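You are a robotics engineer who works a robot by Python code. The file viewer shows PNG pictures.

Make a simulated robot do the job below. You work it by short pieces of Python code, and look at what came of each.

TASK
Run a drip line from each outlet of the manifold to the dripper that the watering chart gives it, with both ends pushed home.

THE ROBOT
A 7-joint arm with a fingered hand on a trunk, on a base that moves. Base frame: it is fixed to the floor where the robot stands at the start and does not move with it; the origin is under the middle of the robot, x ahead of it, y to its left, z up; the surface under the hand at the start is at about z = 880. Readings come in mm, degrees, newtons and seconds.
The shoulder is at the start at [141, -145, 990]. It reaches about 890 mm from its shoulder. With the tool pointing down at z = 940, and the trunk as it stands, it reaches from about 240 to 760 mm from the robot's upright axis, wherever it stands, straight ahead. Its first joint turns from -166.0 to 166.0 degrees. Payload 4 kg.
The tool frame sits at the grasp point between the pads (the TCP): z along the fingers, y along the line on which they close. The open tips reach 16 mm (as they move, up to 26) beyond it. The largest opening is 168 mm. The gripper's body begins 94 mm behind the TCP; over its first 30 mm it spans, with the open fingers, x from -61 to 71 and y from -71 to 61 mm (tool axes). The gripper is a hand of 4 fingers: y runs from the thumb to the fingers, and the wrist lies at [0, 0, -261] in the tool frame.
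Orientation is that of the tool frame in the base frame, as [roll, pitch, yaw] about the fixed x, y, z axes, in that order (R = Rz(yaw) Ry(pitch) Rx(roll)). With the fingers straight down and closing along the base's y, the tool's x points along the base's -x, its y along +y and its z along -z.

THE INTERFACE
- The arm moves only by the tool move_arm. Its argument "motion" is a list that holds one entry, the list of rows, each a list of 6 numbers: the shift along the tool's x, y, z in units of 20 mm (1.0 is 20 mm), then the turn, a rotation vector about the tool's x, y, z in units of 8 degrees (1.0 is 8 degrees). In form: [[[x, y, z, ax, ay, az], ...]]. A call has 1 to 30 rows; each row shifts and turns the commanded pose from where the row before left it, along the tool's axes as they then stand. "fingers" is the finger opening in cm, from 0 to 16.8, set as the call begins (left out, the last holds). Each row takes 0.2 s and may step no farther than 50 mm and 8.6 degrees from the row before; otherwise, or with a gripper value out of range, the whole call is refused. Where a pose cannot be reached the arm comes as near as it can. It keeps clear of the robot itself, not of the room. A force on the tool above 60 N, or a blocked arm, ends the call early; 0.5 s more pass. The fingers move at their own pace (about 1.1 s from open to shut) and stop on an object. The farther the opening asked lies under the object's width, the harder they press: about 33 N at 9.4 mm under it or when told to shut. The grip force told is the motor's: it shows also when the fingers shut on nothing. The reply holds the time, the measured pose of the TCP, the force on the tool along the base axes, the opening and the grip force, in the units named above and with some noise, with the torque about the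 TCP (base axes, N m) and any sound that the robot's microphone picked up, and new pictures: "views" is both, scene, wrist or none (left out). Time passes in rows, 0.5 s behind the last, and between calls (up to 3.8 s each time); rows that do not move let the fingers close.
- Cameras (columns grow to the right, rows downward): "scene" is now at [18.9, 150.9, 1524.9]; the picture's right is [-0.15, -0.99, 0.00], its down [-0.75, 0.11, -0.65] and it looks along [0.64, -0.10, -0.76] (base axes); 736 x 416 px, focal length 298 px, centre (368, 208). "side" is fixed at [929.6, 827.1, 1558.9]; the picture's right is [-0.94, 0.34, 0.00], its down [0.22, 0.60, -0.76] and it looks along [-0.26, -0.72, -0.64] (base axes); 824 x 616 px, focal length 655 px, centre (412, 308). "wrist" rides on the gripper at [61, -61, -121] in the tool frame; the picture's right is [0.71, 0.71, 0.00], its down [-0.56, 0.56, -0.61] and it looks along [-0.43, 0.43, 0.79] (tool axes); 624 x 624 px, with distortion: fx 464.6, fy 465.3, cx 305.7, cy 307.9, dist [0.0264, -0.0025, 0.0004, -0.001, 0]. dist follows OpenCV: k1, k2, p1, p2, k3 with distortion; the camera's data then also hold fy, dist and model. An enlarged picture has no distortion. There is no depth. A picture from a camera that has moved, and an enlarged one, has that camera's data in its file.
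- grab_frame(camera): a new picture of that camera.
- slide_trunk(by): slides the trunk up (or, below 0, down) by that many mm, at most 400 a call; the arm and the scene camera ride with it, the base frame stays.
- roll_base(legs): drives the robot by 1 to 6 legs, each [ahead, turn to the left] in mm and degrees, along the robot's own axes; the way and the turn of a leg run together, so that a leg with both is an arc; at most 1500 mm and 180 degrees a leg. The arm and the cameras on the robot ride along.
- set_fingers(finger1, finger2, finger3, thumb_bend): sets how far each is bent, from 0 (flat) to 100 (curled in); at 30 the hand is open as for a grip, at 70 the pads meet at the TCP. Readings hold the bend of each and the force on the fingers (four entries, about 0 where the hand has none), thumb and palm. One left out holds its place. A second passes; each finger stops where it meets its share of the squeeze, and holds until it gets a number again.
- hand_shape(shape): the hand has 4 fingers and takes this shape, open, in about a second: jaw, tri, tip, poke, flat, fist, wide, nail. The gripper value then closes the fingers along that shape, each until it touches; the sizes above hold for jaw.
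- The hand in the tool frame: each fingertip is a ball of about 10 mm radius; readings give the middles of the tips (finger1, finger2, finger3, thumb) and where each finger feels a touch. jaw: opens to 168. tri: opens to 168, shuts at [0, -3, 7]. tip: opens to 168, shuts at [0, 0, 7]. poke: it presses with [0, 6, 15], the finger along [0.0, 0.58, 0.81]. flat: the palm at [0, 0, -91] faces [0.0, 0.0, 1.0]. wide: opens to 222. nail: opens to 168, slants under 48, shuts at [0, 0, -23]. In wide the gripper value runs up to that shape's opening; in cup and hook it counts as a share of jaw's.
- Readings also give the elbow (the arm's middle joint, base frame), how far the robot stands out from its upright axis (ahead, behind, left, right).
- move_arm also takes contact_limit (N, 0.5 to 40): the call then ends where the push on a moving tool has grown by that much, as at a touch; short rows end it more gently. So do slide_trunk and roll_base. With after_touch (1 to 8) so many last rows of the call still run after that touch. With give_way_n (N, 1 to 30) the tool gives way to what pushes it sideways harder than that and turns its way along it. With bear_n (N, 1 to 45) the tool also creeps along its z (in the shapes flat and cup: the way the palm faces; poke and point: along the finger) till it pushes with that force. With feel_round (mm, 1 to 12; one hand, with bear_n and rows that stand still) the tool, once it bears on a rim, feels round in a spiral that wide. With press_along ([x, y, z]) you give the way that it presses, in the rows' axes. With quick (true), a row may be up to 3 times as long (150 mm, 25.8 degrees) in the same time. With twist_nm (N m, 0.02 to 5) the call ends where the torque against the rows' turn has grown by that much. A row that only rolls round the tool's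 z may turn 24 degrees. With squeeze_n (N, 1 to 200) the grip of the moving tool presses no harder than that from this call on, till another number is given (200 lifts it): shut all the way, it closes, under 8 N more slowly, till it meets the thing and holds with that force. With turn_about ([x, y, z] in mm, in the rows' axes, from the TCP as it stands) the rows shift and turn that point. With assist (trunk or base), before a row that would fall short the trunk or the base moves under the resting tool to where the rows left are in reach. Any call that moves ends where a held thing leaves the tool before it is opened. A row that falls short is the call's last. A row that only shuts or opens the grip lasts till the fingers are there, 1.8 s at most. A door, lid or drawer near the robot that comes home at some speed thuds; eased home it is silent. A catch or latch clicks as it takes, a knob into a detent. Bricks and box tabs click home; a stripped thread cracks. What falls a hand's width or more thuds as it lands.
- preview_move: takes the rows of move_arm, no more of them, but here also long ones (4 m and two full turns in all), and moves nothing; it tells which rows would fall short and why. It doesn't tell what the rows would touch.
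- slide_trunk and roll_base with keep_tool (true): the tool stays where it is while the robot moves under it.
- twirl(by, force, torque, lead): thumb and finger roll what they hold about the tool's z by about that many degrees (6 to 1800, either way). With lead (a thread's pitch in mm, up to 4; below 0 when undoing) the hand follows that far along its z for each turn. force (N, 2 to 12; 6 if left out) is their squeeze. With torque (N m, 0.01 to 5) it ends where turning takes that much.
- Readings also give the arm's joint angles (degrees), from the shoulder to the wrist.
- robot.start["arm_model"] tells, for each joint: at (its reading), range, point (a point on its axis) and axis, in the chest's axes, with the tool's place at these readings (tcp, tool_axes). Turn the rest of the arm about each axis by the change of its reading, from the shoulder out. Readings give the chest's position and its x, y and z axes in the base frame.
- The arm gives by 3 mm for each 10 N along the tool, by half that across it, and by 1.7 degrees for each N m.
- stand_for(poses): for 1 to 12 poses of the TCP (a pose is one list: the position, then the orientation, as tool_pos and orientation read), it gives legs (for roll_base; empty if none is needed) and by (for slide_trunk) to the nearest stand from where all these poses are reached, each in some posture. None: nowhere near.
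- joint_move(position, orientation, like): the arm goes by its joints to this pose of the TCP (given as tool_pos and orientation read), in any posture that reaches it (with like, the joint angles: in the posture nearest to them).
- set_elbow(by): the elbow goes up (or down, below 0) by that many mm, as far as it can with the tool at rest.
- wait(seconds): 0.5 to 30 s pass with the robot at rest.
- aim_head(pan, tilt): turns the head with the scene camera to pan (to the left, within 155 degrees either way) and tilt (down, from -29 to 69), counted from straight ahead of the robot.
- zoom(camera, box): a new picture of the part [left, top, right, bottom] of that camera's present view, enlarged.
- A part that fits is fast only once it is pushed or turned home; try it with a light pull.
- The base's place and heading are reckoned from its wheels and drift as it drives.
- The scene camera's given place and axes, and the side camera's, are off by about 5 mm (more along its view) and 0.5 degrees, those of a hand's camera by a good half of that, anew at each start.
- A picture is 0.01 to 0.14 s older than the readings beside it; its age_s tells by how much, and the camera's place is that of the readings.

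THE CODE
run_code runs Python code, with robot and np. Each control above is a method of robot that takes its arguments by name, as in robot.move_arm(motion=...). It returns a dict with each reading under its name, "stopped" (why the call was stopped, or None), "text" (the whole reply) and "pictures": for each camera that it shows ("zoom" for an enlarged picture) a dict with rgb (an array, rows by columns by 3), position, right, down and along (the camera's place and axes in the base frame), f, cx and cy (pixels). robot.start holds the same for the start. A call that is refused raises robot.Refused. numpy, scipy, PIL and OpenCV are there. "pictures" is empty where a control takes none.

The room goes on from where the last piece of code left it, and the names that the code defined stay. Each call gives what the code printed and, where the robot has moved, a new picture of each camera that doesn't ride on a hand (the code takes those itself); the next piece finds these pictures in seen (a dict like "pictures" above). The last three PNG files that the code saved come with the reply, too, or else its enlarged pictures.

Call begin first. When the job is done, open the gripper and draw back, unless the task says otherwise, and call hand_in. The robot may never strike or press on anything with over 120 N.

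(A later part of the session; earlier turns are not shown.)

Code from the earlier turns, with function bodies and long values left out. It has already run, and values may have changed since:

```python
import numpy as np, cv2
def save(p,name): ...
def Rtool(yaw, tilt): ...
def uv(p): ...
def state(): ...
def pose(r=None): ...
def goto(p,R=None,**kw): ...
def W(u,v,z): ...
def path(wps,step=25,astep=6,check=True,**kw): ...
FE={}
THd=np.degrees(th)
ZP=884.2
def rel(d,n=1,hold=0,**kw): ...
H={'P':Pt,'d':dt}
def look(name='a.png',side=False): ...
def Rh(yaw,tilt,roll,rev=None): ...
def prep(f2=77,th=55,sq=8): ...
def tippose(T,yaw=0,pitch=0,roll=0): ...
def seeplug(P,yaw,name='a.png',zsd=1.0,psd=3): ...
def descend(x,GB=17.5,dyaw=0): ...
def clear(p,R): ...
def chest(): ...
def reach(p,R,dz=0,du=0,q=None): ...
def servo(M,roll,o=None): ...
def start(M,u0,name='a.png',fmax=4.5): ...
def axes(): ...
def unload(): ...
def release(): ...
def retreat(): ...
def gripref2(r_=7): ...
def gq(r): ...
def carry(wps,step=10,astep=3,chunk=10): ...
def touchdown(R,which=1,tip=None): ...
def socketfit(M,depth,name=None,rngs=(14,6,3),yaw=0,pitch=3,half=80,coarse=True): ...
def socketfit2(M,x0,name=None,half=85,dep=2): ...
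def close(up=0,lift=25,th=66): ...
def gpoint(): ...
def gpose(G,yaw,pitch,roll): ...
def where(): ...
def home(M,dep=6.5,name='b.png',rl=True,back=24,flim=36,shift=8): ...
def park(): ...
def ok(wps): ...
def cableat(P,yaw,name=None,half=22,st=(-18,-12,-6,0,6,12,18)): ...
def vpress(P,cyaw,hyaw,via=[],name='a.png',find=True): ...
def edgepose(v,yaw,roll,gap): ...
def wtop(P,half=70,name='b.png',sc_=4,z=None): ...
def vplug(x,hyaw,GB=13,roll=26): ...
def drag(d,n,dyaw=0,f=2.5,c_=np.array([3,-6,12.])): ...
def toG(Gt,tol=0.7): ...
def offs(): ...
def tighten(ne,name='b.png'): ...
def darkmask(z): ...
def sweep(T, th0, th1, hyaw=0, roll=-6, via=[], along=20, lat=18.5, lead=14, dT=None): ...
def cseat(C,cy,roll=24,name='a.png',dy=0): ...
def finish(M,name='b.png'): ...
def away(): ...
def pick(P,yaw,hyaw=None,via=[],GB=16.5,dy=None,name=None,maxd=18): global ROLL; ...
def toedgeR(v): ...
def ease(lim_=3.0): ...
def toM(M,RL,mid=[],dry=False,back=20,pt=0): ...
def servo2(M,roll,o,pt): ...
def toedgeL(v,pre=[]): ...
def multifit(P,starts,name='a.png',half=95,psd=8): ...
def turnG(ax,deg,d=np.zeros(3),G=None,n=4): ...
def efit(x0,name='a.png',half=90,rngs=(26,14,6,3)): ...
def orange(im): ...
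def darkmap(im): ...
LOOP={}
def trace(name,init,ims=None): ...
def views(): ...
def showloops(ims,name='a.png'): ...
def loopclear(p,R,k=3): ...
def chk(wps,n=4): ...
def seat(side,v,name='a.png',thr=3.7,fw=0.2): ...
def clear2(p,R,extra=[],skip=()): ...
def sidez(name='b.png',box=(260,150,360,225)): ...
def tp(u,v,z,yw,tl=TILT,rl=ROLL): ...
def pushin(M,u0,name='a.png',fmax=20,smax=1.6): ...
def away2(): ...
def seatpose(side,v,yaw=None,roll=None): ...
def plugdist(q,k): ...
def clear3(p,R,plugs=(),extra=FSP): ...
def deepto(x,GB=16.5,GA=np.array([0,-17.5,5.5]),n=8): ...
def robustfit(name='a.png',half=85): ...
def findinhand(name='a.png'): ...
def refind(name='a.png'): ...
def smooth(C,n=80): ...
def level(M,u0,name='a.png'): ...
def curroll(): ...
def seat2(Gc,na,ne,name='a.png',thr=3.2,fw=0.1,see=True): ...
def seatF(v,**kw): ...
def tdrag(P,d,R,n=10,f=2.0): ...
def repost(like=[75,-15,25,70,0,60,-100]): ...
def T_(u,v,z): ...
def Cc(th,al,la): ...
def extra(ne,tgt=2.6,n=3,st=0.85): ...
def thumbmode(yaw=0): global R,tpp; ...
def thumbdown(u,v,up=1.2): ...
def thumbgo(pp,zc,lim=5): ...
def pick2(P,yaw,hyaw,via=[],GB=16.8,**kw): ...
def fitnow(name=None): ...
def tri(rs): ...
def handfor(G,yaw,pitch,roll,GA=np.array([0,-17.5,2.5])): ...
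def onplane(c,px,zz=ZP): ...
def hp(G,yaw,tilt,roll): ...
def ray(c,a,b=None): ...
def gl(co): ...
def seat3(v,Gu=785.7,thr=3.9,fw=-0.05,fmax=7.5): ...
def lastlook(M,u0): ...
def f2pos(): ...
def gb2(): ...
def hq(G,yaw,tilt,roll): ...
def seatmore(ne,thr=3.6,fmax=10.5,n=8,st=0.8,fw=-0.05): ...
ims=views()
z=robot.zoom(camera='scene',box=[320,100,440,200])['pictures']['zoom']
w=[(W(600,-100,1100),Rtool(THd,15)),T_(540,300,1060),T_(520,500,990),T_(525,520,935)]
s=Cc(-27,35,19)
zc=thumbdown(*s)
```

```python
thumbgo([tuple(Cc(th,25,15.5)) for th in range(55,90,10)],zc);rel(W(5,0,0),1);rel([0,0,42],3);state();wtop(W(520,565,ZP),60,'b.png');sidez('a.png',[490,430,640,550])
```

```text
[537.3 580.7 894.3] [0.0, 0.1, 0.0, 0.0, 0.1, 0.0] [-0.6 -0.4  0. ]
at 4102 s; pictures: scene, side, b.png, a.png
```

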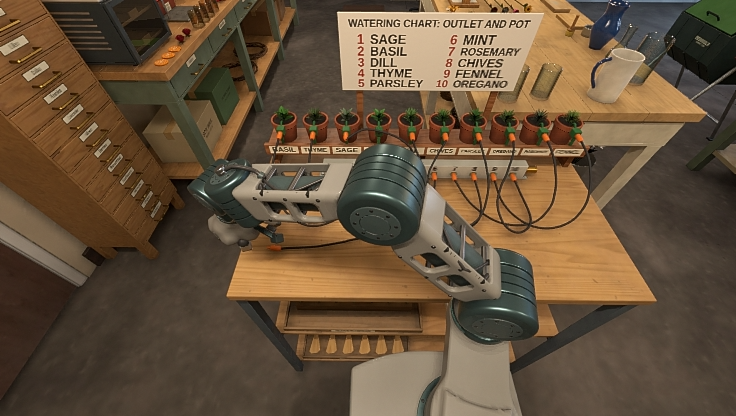

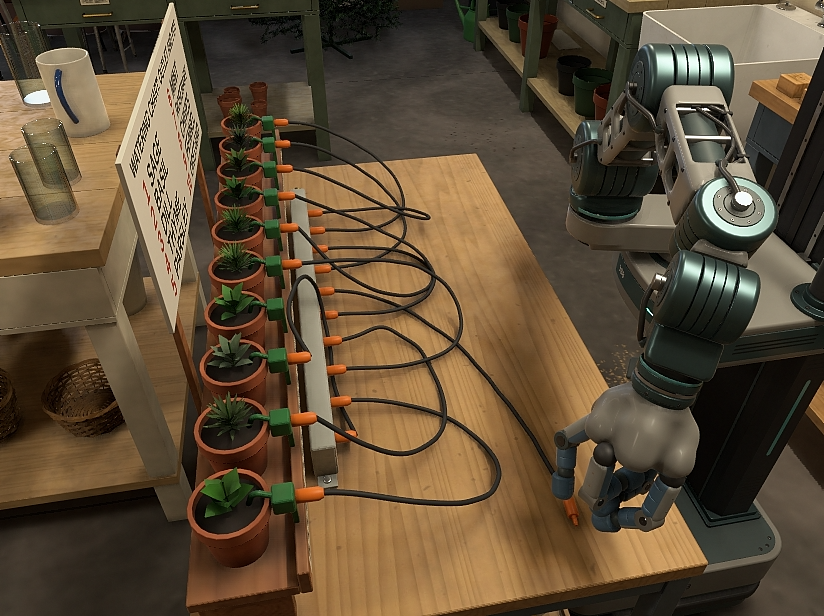

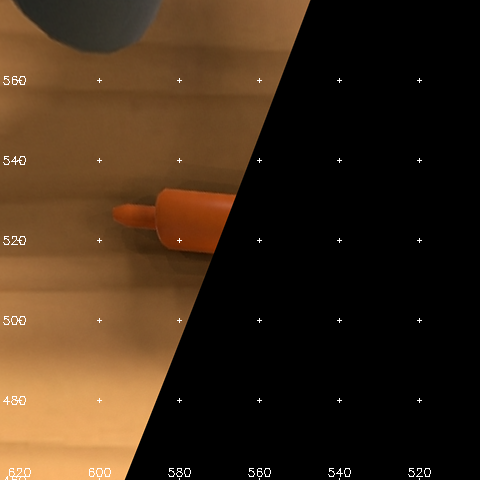

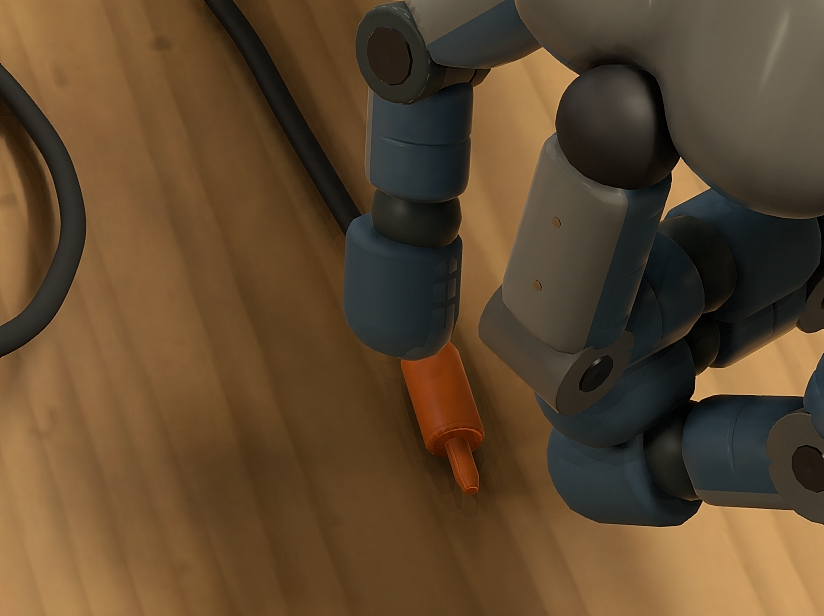

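```python
sv=dict(H)
H['d']=np.array([-0.94,0.11,0.32]);H['d']/=np.linalg.norm(H['d']);H['P']=np.array([0,-10,11.5])+14.3*H['d']
for v in (380,420):
  for yaw,roll in ((85,41),(85,36),(92,38)):
    w=[gpose(W(525,570,950),80,4,26),gpose(W(470,490,925),82,6,30),gpose(W(396,v,905),yaw,4,roll),gpose(W(394,v,878),yaw,4,roll)]
    print(v,yaw,roll,ok(w)[:230],uv(w[-1][0]+w[-1][1]@np.array([0,0,-261.])))
H.update(sv)
```

```text
380 85 41 would fall short: row 8, 9, 10 (row 8: joint 2, 4 at its end (1 is at the shoulder); short by 10.0 mm and 1.0 degrees; the last pose is in reach with the trunk moved by -250.0 mm; with assist the robot looks for a place from which [ 202.1  297.8 1053.4]
380 85 36 would fall short: row 8, 9, 10 (row 8: joint 2, 4 at its end (1 is at the shoulder); short by 5.0 mm and 0.0 degrees; the last pose is in reach with the trunk moved by -250.0 mm; with assist the robot looks for a place from which  [ 218.5  295.3 1068.7]
380 92 38 would fall short: row 8, 9, 10 (row 8: joint 2, 4 at its end (1 is at the shoulder); short by 13.0 mm and 1.0 degrees; the last pose is in reach with the trunk moved by -250.0 mm; with assist the robot looks for a place from which [ 223.3  274.7 1062.7]
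420 85 41 would fall short: row 8, 9 (row 8: joint 2, 4 at its end (1 is at the shoulder); short by 23.0 mm and 2.0 degrees; the last pose is in reach with the trunk moved by -250.0 mm; with assist the robot looks for a place from which the [ 202.1  337.8 1053.4]
420 85 36 would fall short: row 8, 9 (row 8: joint 2, 4 at its end (1 is at the shoulder); short by 18.0 mm and 1.0 degrees; the last pose is in reach with the trunk moved by -250.0 mm; with assist the robot looks for a place from which the [ 218.5  335.3 1068.7]
420 92 38 would fall short: row 8, 9 (row 8: joint 2, 4 at its end (1 is at the shoulder); short by 30.0 mm and 3.0 degrees; the last pose is in reach with the trunk moved by -250.0 mm; with assist the robot looks for a place from which the [ 223.3  314.7 1062.7]
at 4102 s; pictures: scene, side
```

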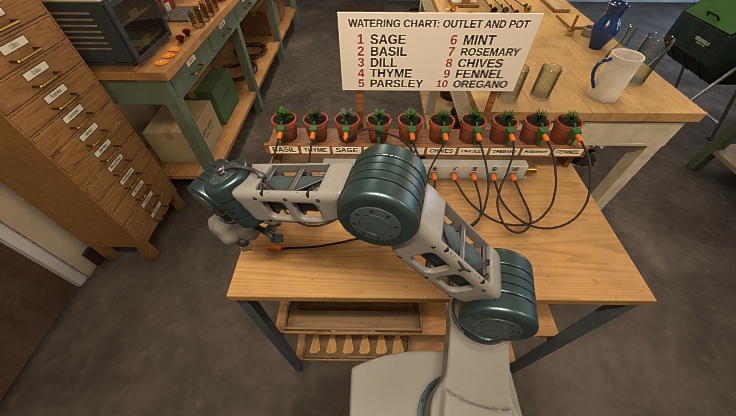

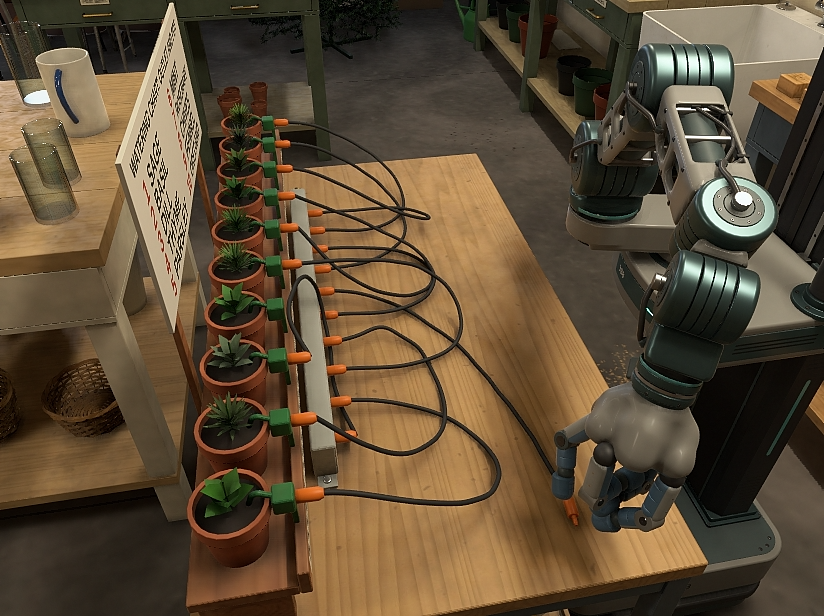

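```python
c6=LOOP.pop('c6')
sv=dict(H)
H['d']=np.array([-0.94,0.11,0.32]);H['d']/=np.linalg.norm(H['d']);H['P']=np.array([0,-10,11.5])+14.3*H['d']
LOOP['p3']=np.array([W(u,398.9,1017.3) for u in range(798,830,4)]);LOOP['p2']=np.array([W(u,493.9,1017.3) for u in range(798,830,4)])
for v in (440,452):
    w=[gpose(W(525,570,950),80,4,26),gpose(W(545,500,935),80,8,26),gpose(W(610,435,958),70,12,28),gpose(W(690,420,962),66,14,32),gpose(W(740,v-10,962),70,14,35),gpose(W(784,v,953),76,12,41),gpose(W(785,v,936),76,12,41)]
    chk(w)
H.update(sv)
```

```text
((75.9, (0, 46, -38), 'table'), (74, 'c2', (0, -24, 11)))
    ((60.1, (0, 46, -38), 'table'), (51, 'c2', (0, -24, 11)))
    ((65.0, (0, 46, -38), 'table'), (48, 'c4', (0, -24, 11)))
    ((78.4, (0, 46, -38), 'table'), (37, 'c4', (0, 20, -20)))
    ((74.6, (0, 46, -38), 'table'), (18, 'c4', (0, 46, -38)))
    ((39.5, (40, 0, -39), 'manifold'), (8, 'p3', (0, -58, -45)))
    ((28.0, (-16, 0, -25), 'manifold'), (8, 'p3', (0, -58, -45)))
OK
    ((75.9, (0, 46, -38), 'table'), (74, 'c2', (0, -24, 11)))
    ((60.1, (0, 46, -38), 'table'), (51, 'c2', (0, -24, 11)))
    ((65.0, (0, 46, -38), 'table'), (48, 'c4', (0, -24, 11)))
    ((78.4, (0, 46, -38), 'table'), (37, 'c4', (0, 20, -20)))
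    ((74.6, (0, 46, -38), 'table'), (10, 'c4', (0, 46, -38)))
    ((39.5, (40, 0, -39), 'manifold'), (1, 'c4', (-40, 0, -42)))
    ((28.0, (-16, 0, -25), 'manifold'), (1, 'c4', (-40, 0, -42)))
OK
at 4102 s; pictures: scene, side
```

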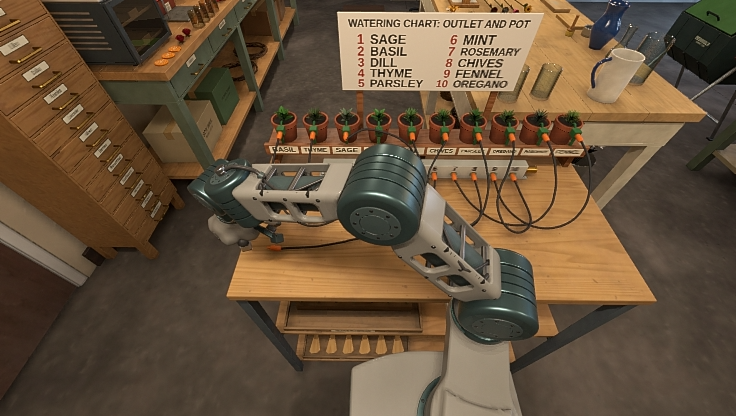

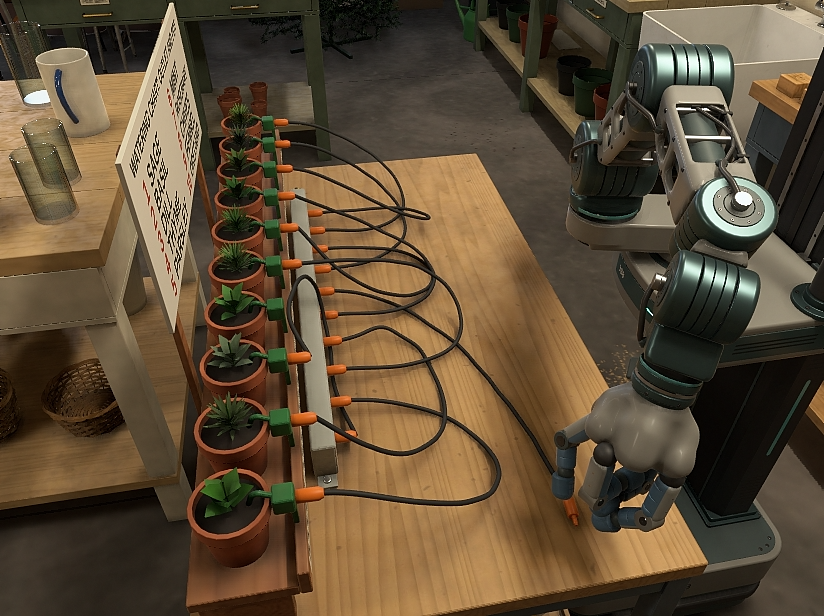

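```python
prep(78,56,8)
p,R0=pose()
o=pick2(W(525,584,ZP),84,79,via=[(W(520,575,985),Rh(50,22,10))],GB=17.0)
```

```text
plug [524.1 582.3 884.5] [84.8  0.4] q 0.88 173 173 j [20.2, -106.6, 32.5, 96.7, 32.5, 27.0, -98.2]
dy -6 (245.7, (0, -58, -45), 'manifold') OK
STOP stopped in row 13: the force on the tool changed by as much as was asked; the commanded po
err [ 1.4 -0.3  5.5] [0.1, 0.8, 0.0, 0.0, 0.0, 0.1]
b 78.0 56.0 tips [-5.7, -5.9] [-38.7, 7.0] ff 0.8 0.0 touch [[3.0, 2.6, -6.9], None] None F [-0.5  0.2  1. ]
b 77.0 64.0 tips [-4.3, -5.6] [-27.4, 9.3] ff 2.8 8.2 touch [[-2.3, -7.6, 3.6], [4.3, -26.4, 16.9]] 24.0 F [ 1.3 -2.   5.1]
b 77.0 64.0 tips [-2.9, -3.8] [-26.0, 9.3] ff 6.7 6.5 touch [[-1.1, -7.2, 4.4], [1.1, -18.5, 9.1]] 12.4 F [-0.   0.1 -0.9]
gq [-4.3  8.2]
fit 81 83 tries 19 yaw,pitch [78.6  1.2] G [  0.  -11.9  10.9] GB 13.7 offs 8.3 d [-0.93, 0.16, 0.33]
  f2 [504.1 570.2 914.1] th [530.1 565.1 912.4] G [519.  570.6 905.5] [  0.  -11.9  10.9]
offs 8.3
at 4119 s; pictures: scene, side, a.png
```

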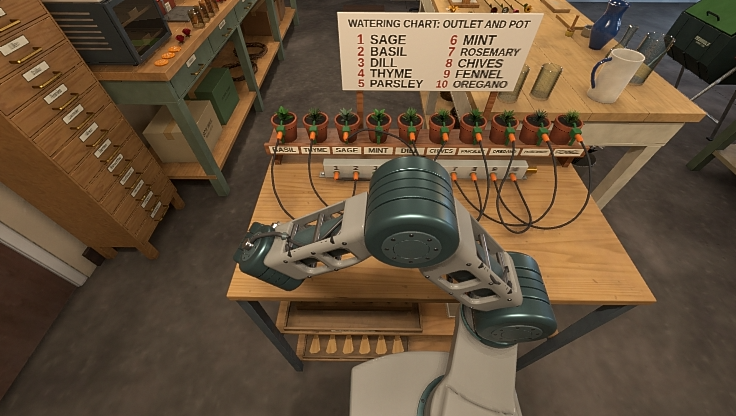

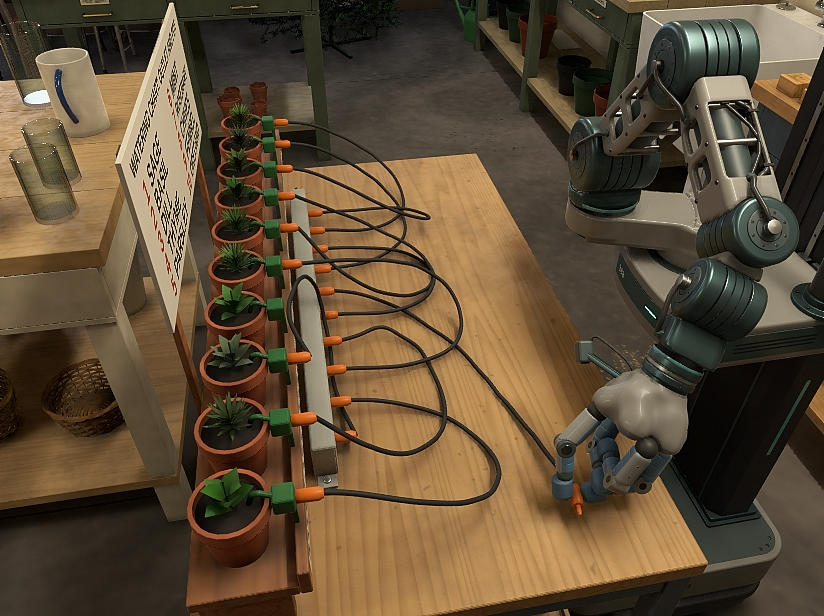

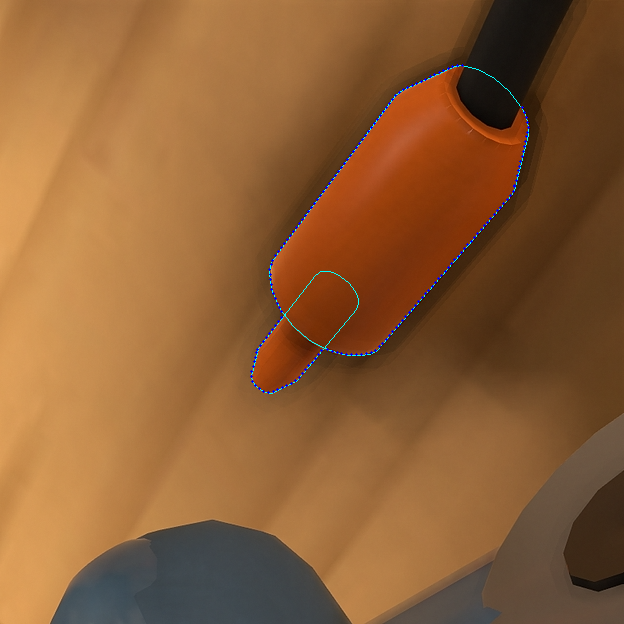

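```python
v=447
w=[gpose(W(540,550,932),77,8,26),gpose(W(585,490,955),70,12,28),gpose(W(640,430,965),60,15,30),gpose(W(700,418,965),58,15,33),gpose(W(745,v-14,962),64,14,36),gpose(W(784,v,953),74,12,41)]
if chk(w):
    carry(w[:5]);state();o=fitnow('a.png');print(np.round(H['d'],2));sidez('b.png',[250,300,480,500])
```

```text
((37.8, (0, 46, -38), 'table'), (50, 'c2', (0, -24, 11)))
    ((60.6, (0, 46, -38), 'table'), (44, 'c2', (0, -24, 11)))
    ((76.0, (40, 0, -39), 'table'), (40, 'c4', (0, -24, 11)))
    ((78.6, (0, 46, -38), 'table'), (31, 'c4', (0, 20, -20)))
    ((71.9, (0, 46, -38), 'table'), (5, 'c4', (0, 46, -38)))
    ((39.7, (-16, 0, -25), 'manifold'), (1, 'c4', (0, 46, -38)))
OK
  c [584.5 527.6 955.4] ff 6.8 6.4 13.8 [-4.2  7.4] F [0.5 0.8 0.4]
  c [647.3 458.8 971.6] ff 6.8 6.3 13.3 [-3.9  7.5] F [1.3 0.1 0. ]
  c [732.5 445.2 969.8] ff 6.8 6.3 13.0 [-4.1  7.7] F [-0.3 -0.1  0.3]
  c [757.2 454.6 969. ] ff 6.8 6.3 13.8 [-4.   7.4] F [ 0.5 -0.2 -0.1]
   G [  0.  -11.7  11.2] offs 8.7 GB 13.9 91 [63.6 14.8] b 77.0 64.0 [-2.9, -3.8] [-26.0, 9.3] ff 6.7 6.3 [ 0.4 -0.  -0.5]
[-0.9  0.1  0.3]
at 4128 s; pictures: scene, side, a.png, b.png
```

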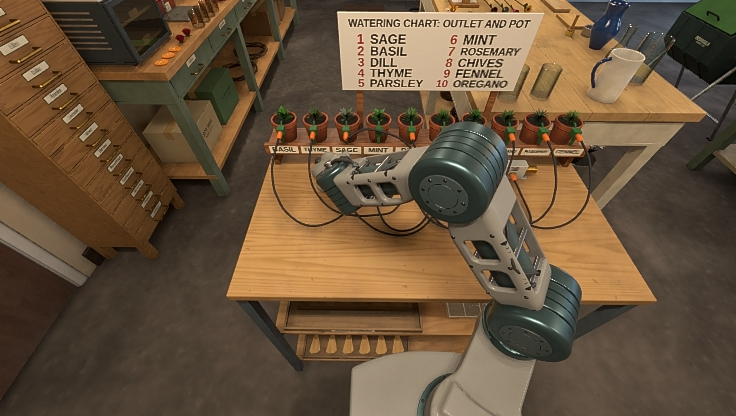

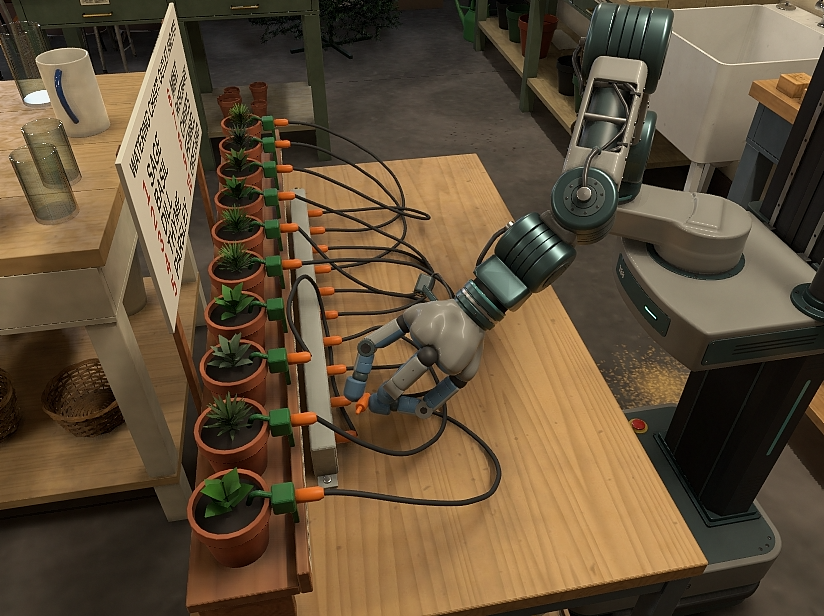

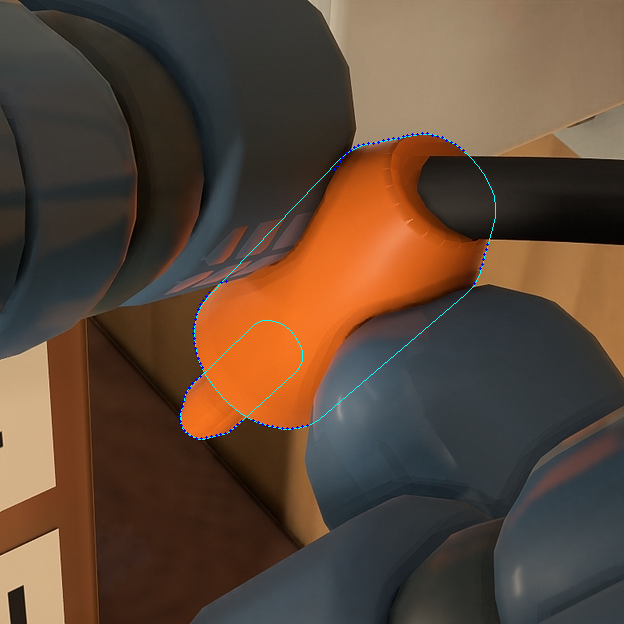

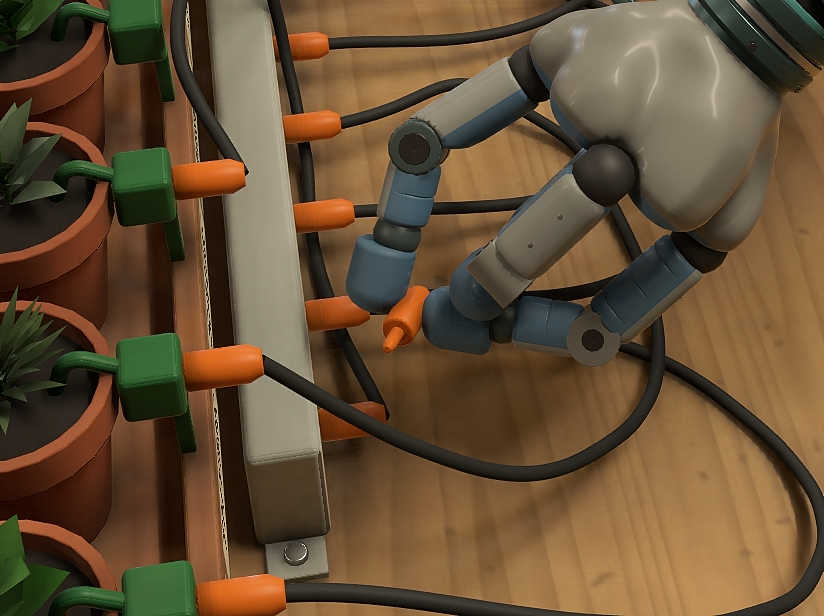

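```python
v=444
carry([gpose(W(784,v,953),75,12,41)]);sidez('b.png',[250,300,480,500]);ne=seat3(v,thr=3.8,fmax=9)
```

```text
c [791.6 468.1 956.6] ff 6.7 6.3 13.1 [-4.2  7.5] F [-0.1  0.1 -0.7]
STOP stopped in row 10: the force on the tool changed by as much as was asked; the commanded po
   G [  0.  -11.7  11.1] offs 8.6 GB 13.8 77 [74.4 10.4] b 77.0 64.0 [-2.9, -3.8] [-26.0, 9.3] ff 6.6 6.9 [0.7 0.  1.2]
  f2 [769.6 445.9 946.2] th [794.4 438.1 952. ] G [786.6 445.5 942.5] [  0.  -11.7  11.1]
   G [  0.  -11.3  11. ] offs 8.9 GB 13.7 74 [74.6  7.6] b 76.0 64.0 [-2.0, -4.9] [-26.0, 9.3] ff 3.6 4.7 [0.3 0.7 2.3]
   G [  0.  -11.6  10.7] offs 8.2 GB 14.0 78 [74.8  7.4] b 77.0 64.0 [-2.7, -3.6] [-26.0, 9.3] ff 3.6 5.3 [-0.   1.4  4.2]
   G [  0.  -11.8  10.5] offs 8.0 GB 14.0 75 [74.4  4.8] b 77.0 64.0 [-2.7, -3.6] [-26.0, 9.3] ff 3.7 5.6 [0.4 2.  4.8]
   G [  0.  -12.5  10. ] offs 7.5 GB 14.3 75 [73.9  3.3] b 77.0 64.0 [-2.7, -3.6] [-27.1, 9.1] ff 4.0 6.2 [0.8 0.9 5.3]
fit 58 58 tries 17 yaw,pitch [73.1  1.6] G [  0.  -12.9   9.1] GB 14.6 offs 6.6 d [-0.85, 0.23, 0.47]
   G [  0.  -12.9   9.1] offs 6.6 GB 14.6 58 [73.1  1.6] b 77.0 64.0 [-2.7, -3.6] [-27.1, 9.1] ff 4.3 6.2 [0.4 1.4 5.2]
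   G [  0.  -14.8   6.3] offs 3.5 GB 17.1 80 [74.   4.1] b 77.0 64.0 [-2.7, -3.6] [-28.4, 9.2] ff 4.0 3.7 [-1.5 -0.2  4.3]
  f2 [770.7 443.7 940. ] th [797.  435.3 947.9] G [786.  440.8 941.3] [  0.  -14.8   6.3]
[-0.88, 0.22, 0.43]
at 4144 s; pictures: scene, side, b.png, a.png
```

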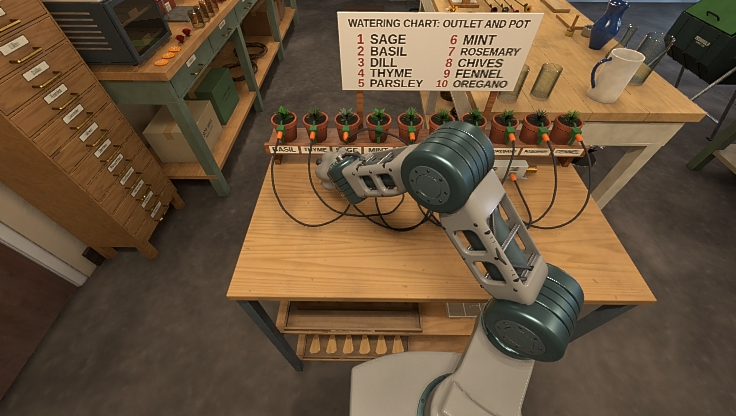

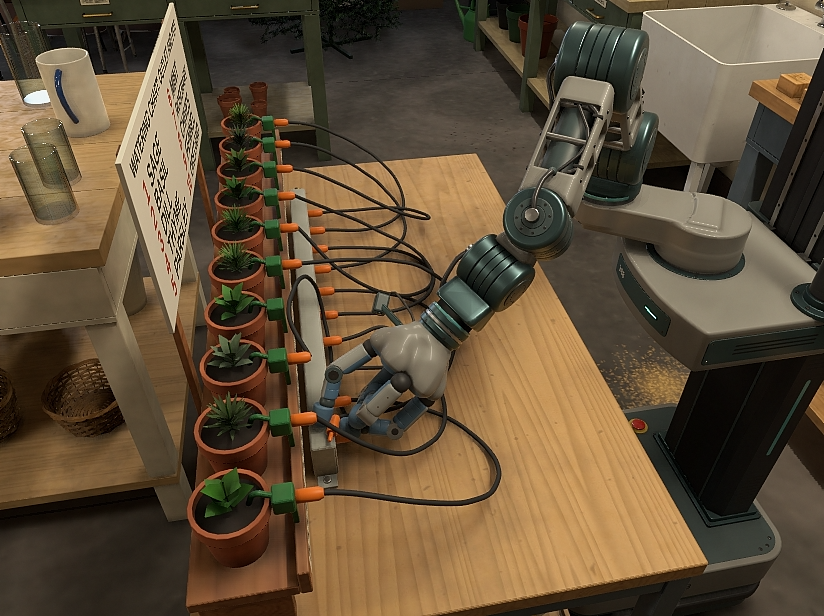

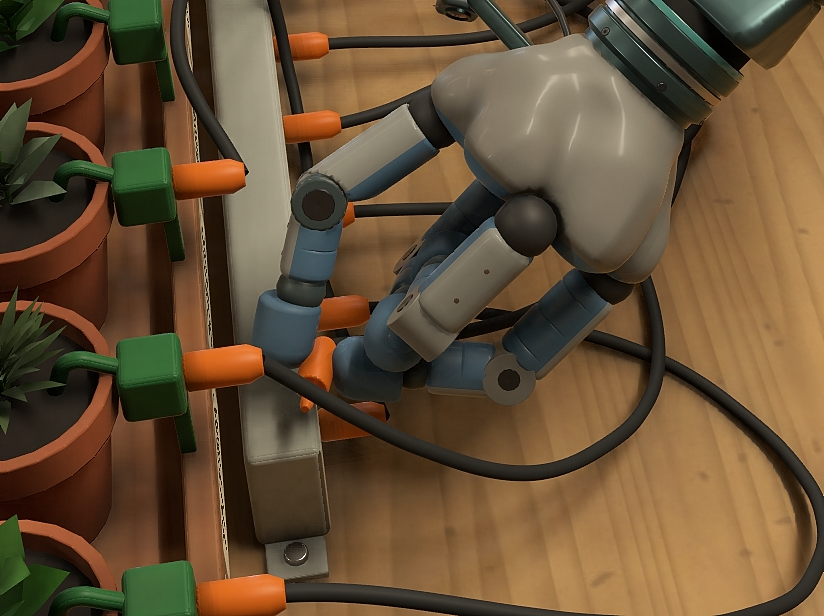

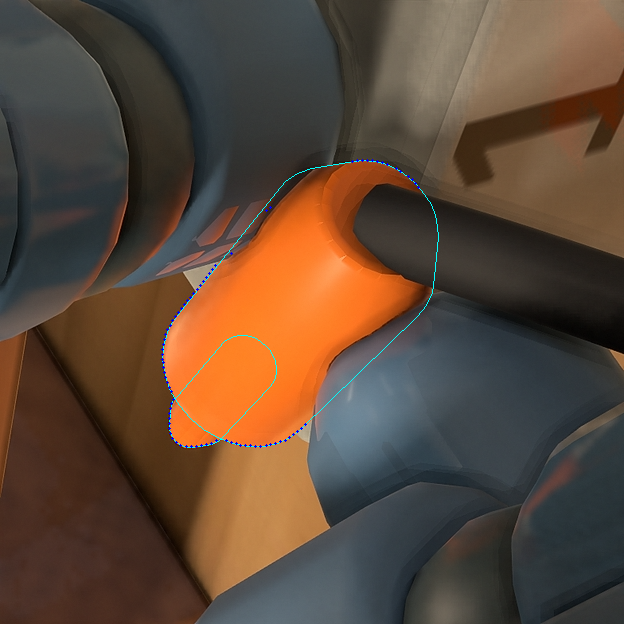

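```python
ne=W(-0.25,0,0.968); ease(); o=tighten(ne); state(); o=fitnow('a.png'); print(np.round(H['d'],2),curroll())
```

```text
eased [-0.9  0.6  3.4]
b 78.0 64.0 tips [-5.1, -6.2] [-28.4, 9.2] ff 5.8 5.2 touch [[-1.5, -8.0, -1.9], [0.1, -23.0, 4.7]] 16.5 F [ 0.2 -0.1 -0.6]
b 77.0 66.0 tips [-3.8, -4.9] [-26.2, 11.8] ff 4.1 4.6 touch [[-0.3, -7.9, -1.9], [0.2, -22.3, 6.5]] 16.7 F [0.  0.9 2.6]
b 77.0 67.0 tips [-3.1, -3.8] [-24.9, 11.4] ff 9.6 10.8 touch [[0.2, -7.9, 0.8], [0.0, -20.2, 6.1]] 13.4 F [-1.  -1.1  2.7]
b 76.0 67.0 tips [-2.6, -4.0] [-23.7, 11.3] ff 10.7 10.6 touch [[0.0, -6.5, 1.3], [-0.1, -19.3, 6.0]] 13.6 F [-0.4 -0.1  0.2]
b 76.0 67.0 tips [-2.6, -4.0] [-23.7, 11.3] ff 10.7 10.6 touch [[0.3, -6.6, 0.6], [0.2, -18.5, 7.0]] 13.5 F [-0.4  0.4  0.4]
fit 66 70 tries 19 yaw,pitch [76.3  2.9] G [  0.  -12.3   7.4] GB 16.9 offs 3.5 d [-0.87, 0.26, 0.41]
  f2 [766.4 444.  955.2] th [791.7 438.7 958.8] G [781.3 442.7 954.2] [  0.  -12.3   7.4]
gq [-4.   4.6] offs 3.5
   G [  0.  -12.2   7.7] offs 3.8 GB 17.1 72 [76.5  2.9] b 76.0 67.0 [-2.6, -4.0] [-23.7, 11.3] ff 10.8 10.6 [-0.3 -0.2 -0.4]
[-0.9  0.3  0.4] 39.711439474795874
at 4155 s; pictures: scene, side, b.png, a.png
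```

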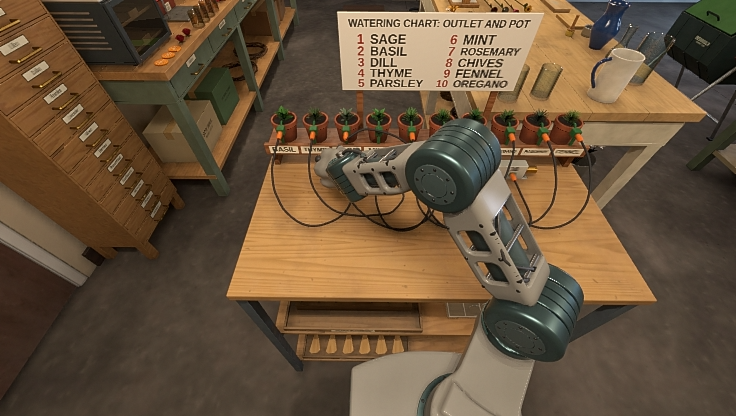

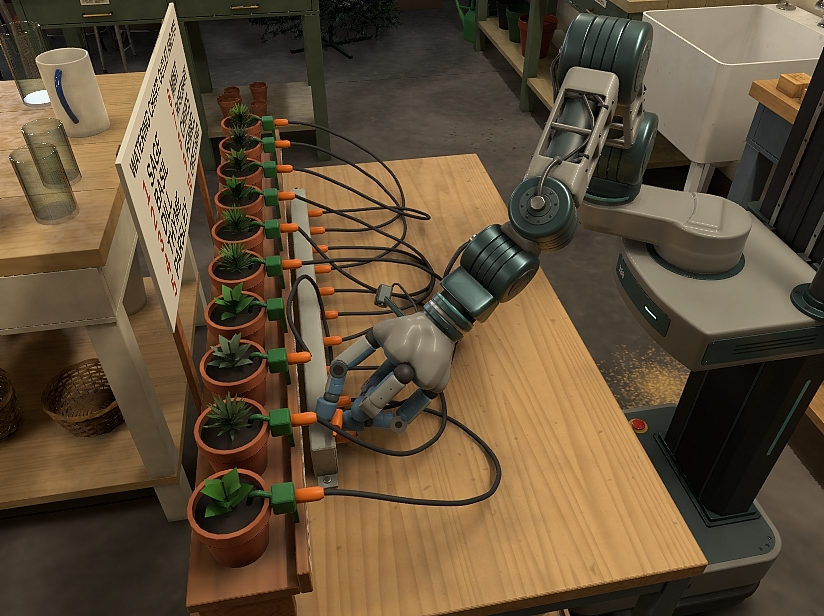

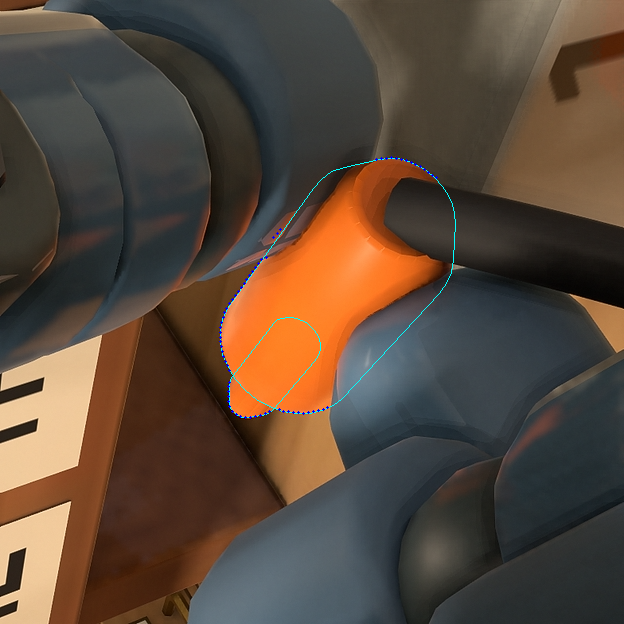

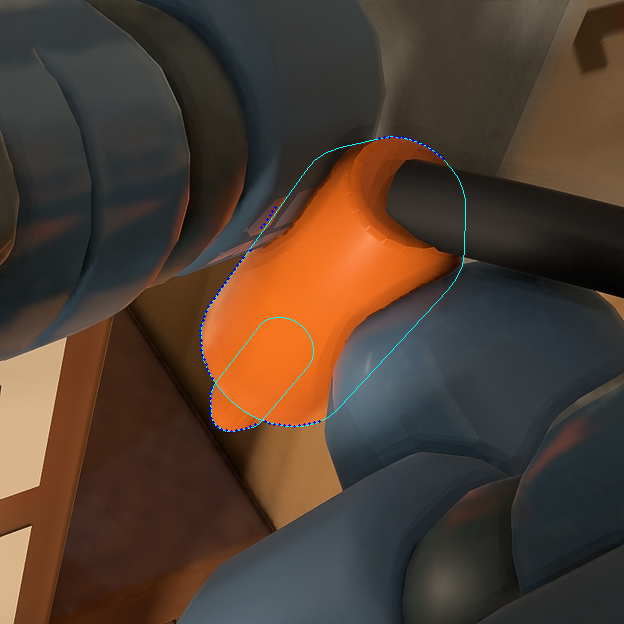

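```python
M=FE['D4'];RL=3;pt=1
mid=[gpose(W(748,425,962),66,5,36),gpose(W(718,395,982),40,8,24),gpose(W(715,345,1012),12,8,10),gpose(W(742,310,1019),0,4,4)]
if chk(mid+[tippose(M+W(-42,0,2),0,pt,RL),tippose(M+W(-20,0,0),0,pt,RL)]):
    carry(mid);state();o=fitnow('a.png');print(np.round(H['d'],2));sidez('b.png',[250,220,490,420])
```

```text
((46.3, (-16, 0, -25), 'manifold'), (7, 'c4', (0, 46, -38)))
    ((76.3, (-16, 0, -25), 'manifold'), (14, 'c4', (0, 46, -38)))
    ((102.9, (-40, 0, -42), 'drip'), (48, 'c4', (0, 46, -38)))
    ((75.4, (-40, 0, -42), 'drip'), (59, 'c1', (-28, 0, -33)))
    ((60.0, (-28, 0, -33), 'drip'), (44, 'c1', (-28, 0, -33)))
    ((39.8, (-16, 0, -25), 'drip'), (24, 'c1', (-16, 0, -25)))
OK
  c [748.5 428.9 977.3] ff 10.7 10.5 13.4 [-4.5  5.4] F [-0.4 -0.5 -0.5]
  c [ 742.   377.  1003.2] ff 10.5 10.5 13.2 [-4.5  5.2] F [-0.1 -0.2 -0.8]
  c [ 771.   311.7 1021.5] ff 10.5 10.5 14.1 [-3.9  5.3] F [-1.1  0.  -0.3]
   G [  0.  -12.2   7.6] offs 3.8 GB 17.0 81 [-0.1  4. ] b 76.0 67.0 [-2.6, -4.0] [-23.7, 11.3] ff 10.6 10.6 [ 0.1  0.2 -0.8]
[-0.9  0.3  0.4]
at 4163 s; pictures: scene, side, a.png, b.png
```

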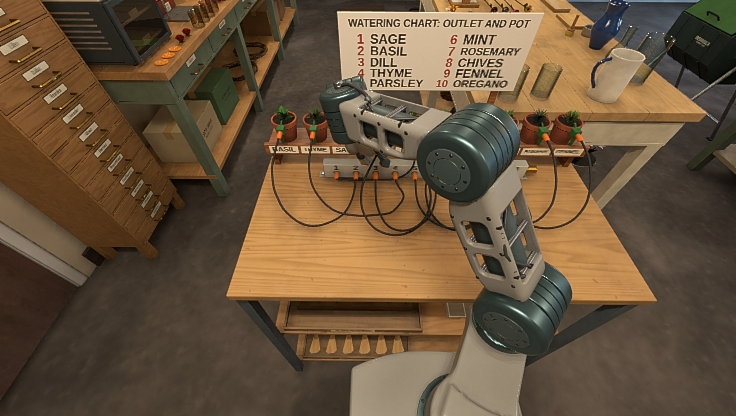

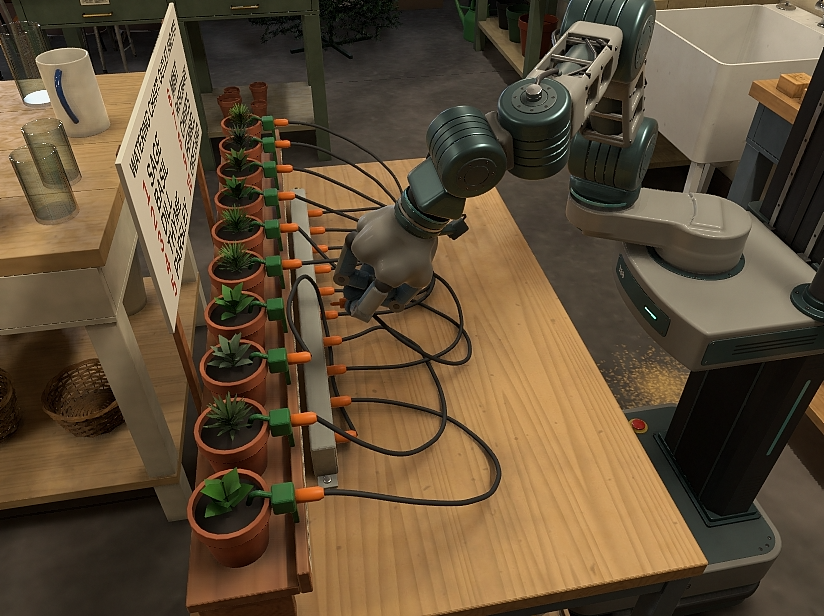

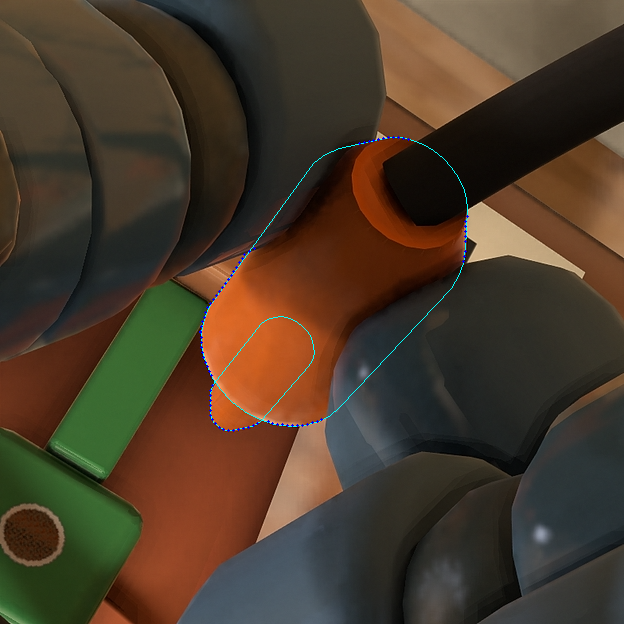

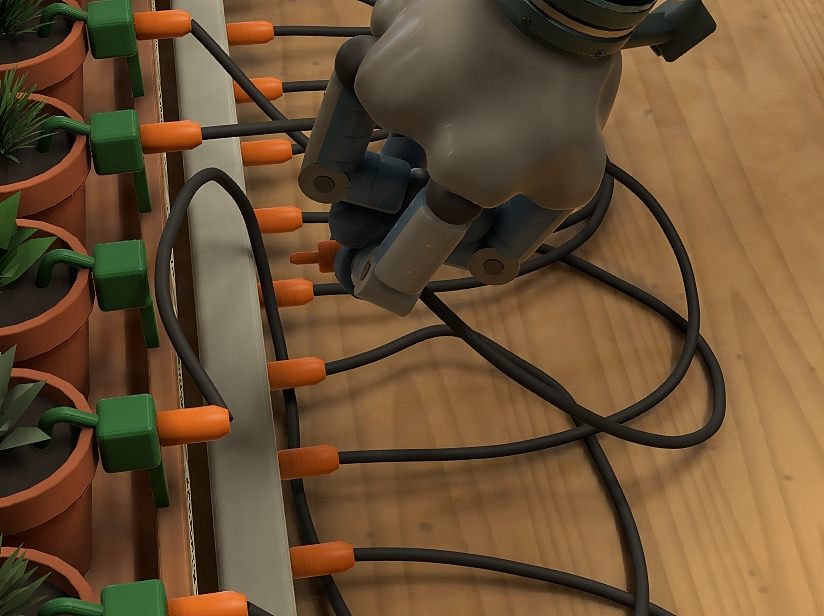

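```python
o=toM(M,RL,[],pt=pt);print('offs',offs(),np.round(H['d'],2));sidez('a.png',[250,250,370,350])
```

```text
[(61.0, (-28, 0, -33), 'drip'), (39.8, (-16, 0, -25), 'drip'), (14.7, (-16, 0, -25), 'drip')] OK
  c [ 807.4  304.6 1015.8] ff 10.6 10.5 13.8 [-4.2  5.3] F [-0.1  0.3  0.5]
inhand tip [-25.4  -4.6  19.8] yaw,pitch [0.  1.2] GB 19.2 G-c [1.9 0.9 3.4] n 64 62
 hole-M [ 0.  -0.5  0.5] 0.86 tip-hole [-19.8   0.6  -1.8]
offs 3.9 [-0.9  0.3  0.4]
at 4165 s; pictures: scene, side, b.png, a.png
```

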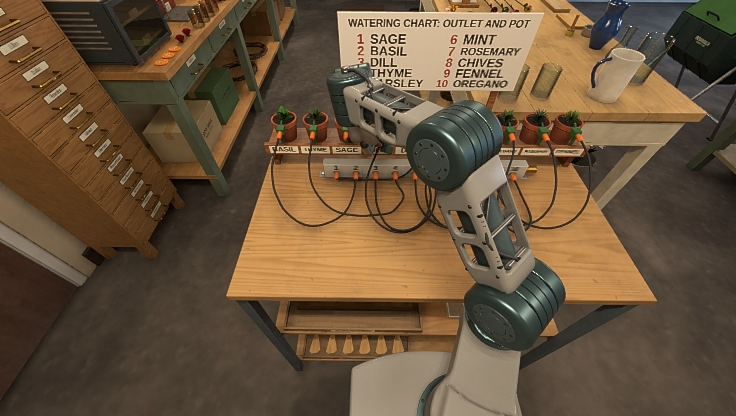

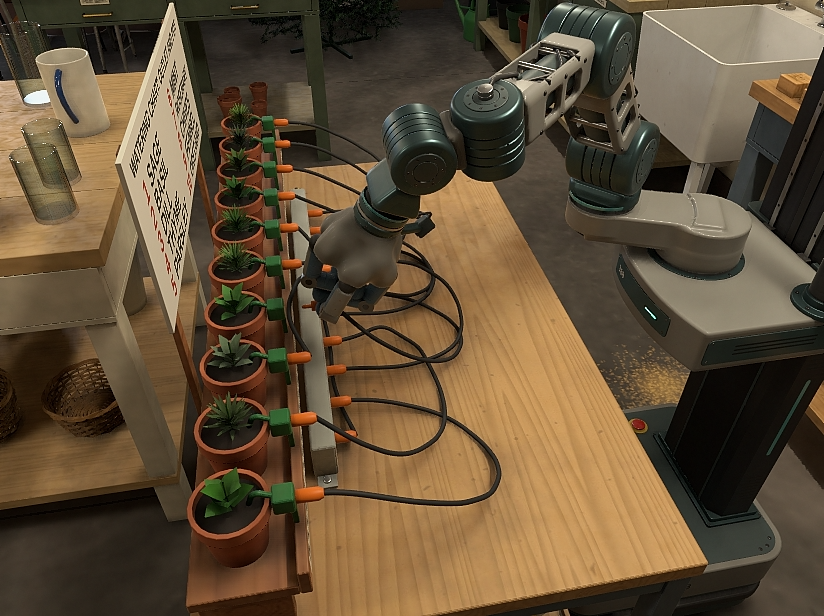

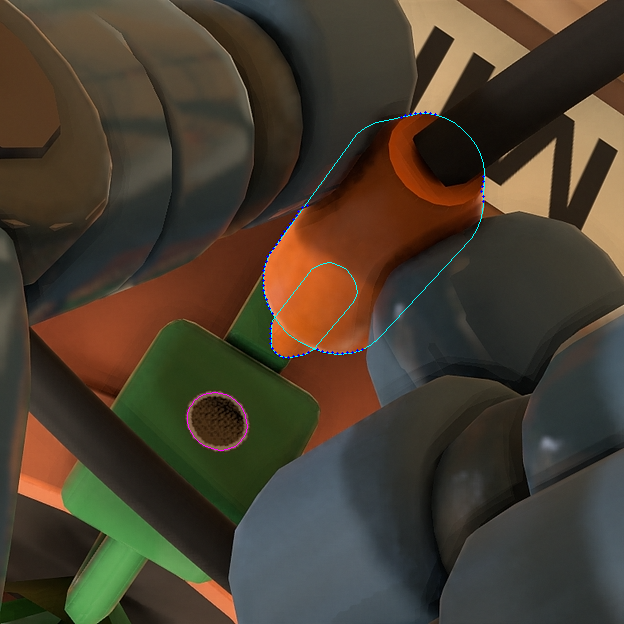

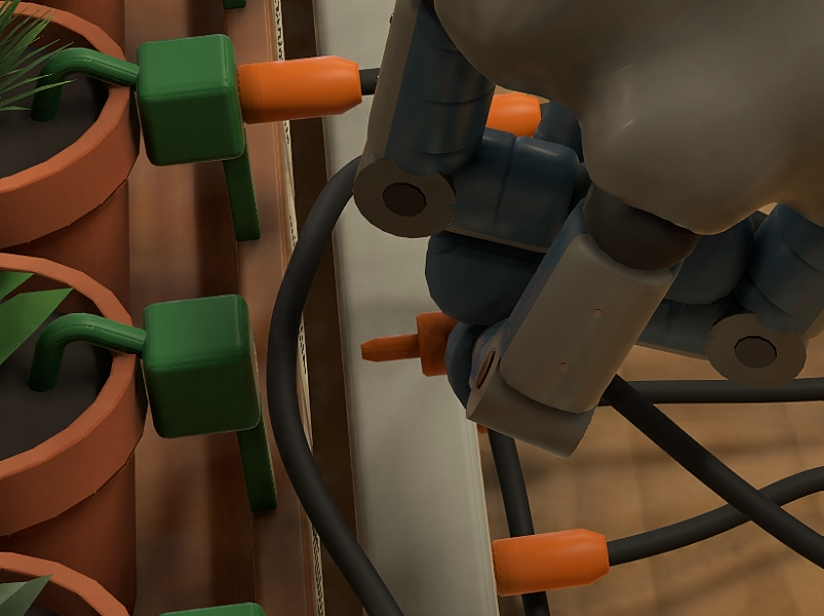

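```python
o,u0=servo2(M,RL,o,pt); u0=lastlook(M,u0); o,dep=level(M,u0,name='a.png'); print('offs',offs(),dep);sidez('b.png',[250,250,370,350])
```

```text
tip-hole [-10.4  -0.4   1.4] 0.81 81 [-0.1  1.2]
  tip-hole [-4.3 -0.2  0.2] 0.71 82 [-0.  1.]
  last [-0.7  0.1  0. ] 0.61 83 [-0.2  1.2]
b 76.0 67.0 tips [-2.6, -4.0] [-23.7, 11.3] ff 10.5 10.6 touch [[0.5, -6.8, 1.0], [-0.3, -18.9, 7.0]] 13.5 F [-0.7 -0.   0.2]
  depth [ 1.4 -0.3 -1.8] [-0.2  0.5] 65 [ 1.2  0.8 -0.5]
  depth [ 3.2 -0.1  0.2] [-0.1 -1. ] 61 [-1.9  0.1 -1. ]
offs 3.1 3.1708163053748186
at 4175 s; pictures: scene, side, a.png, b.png
```

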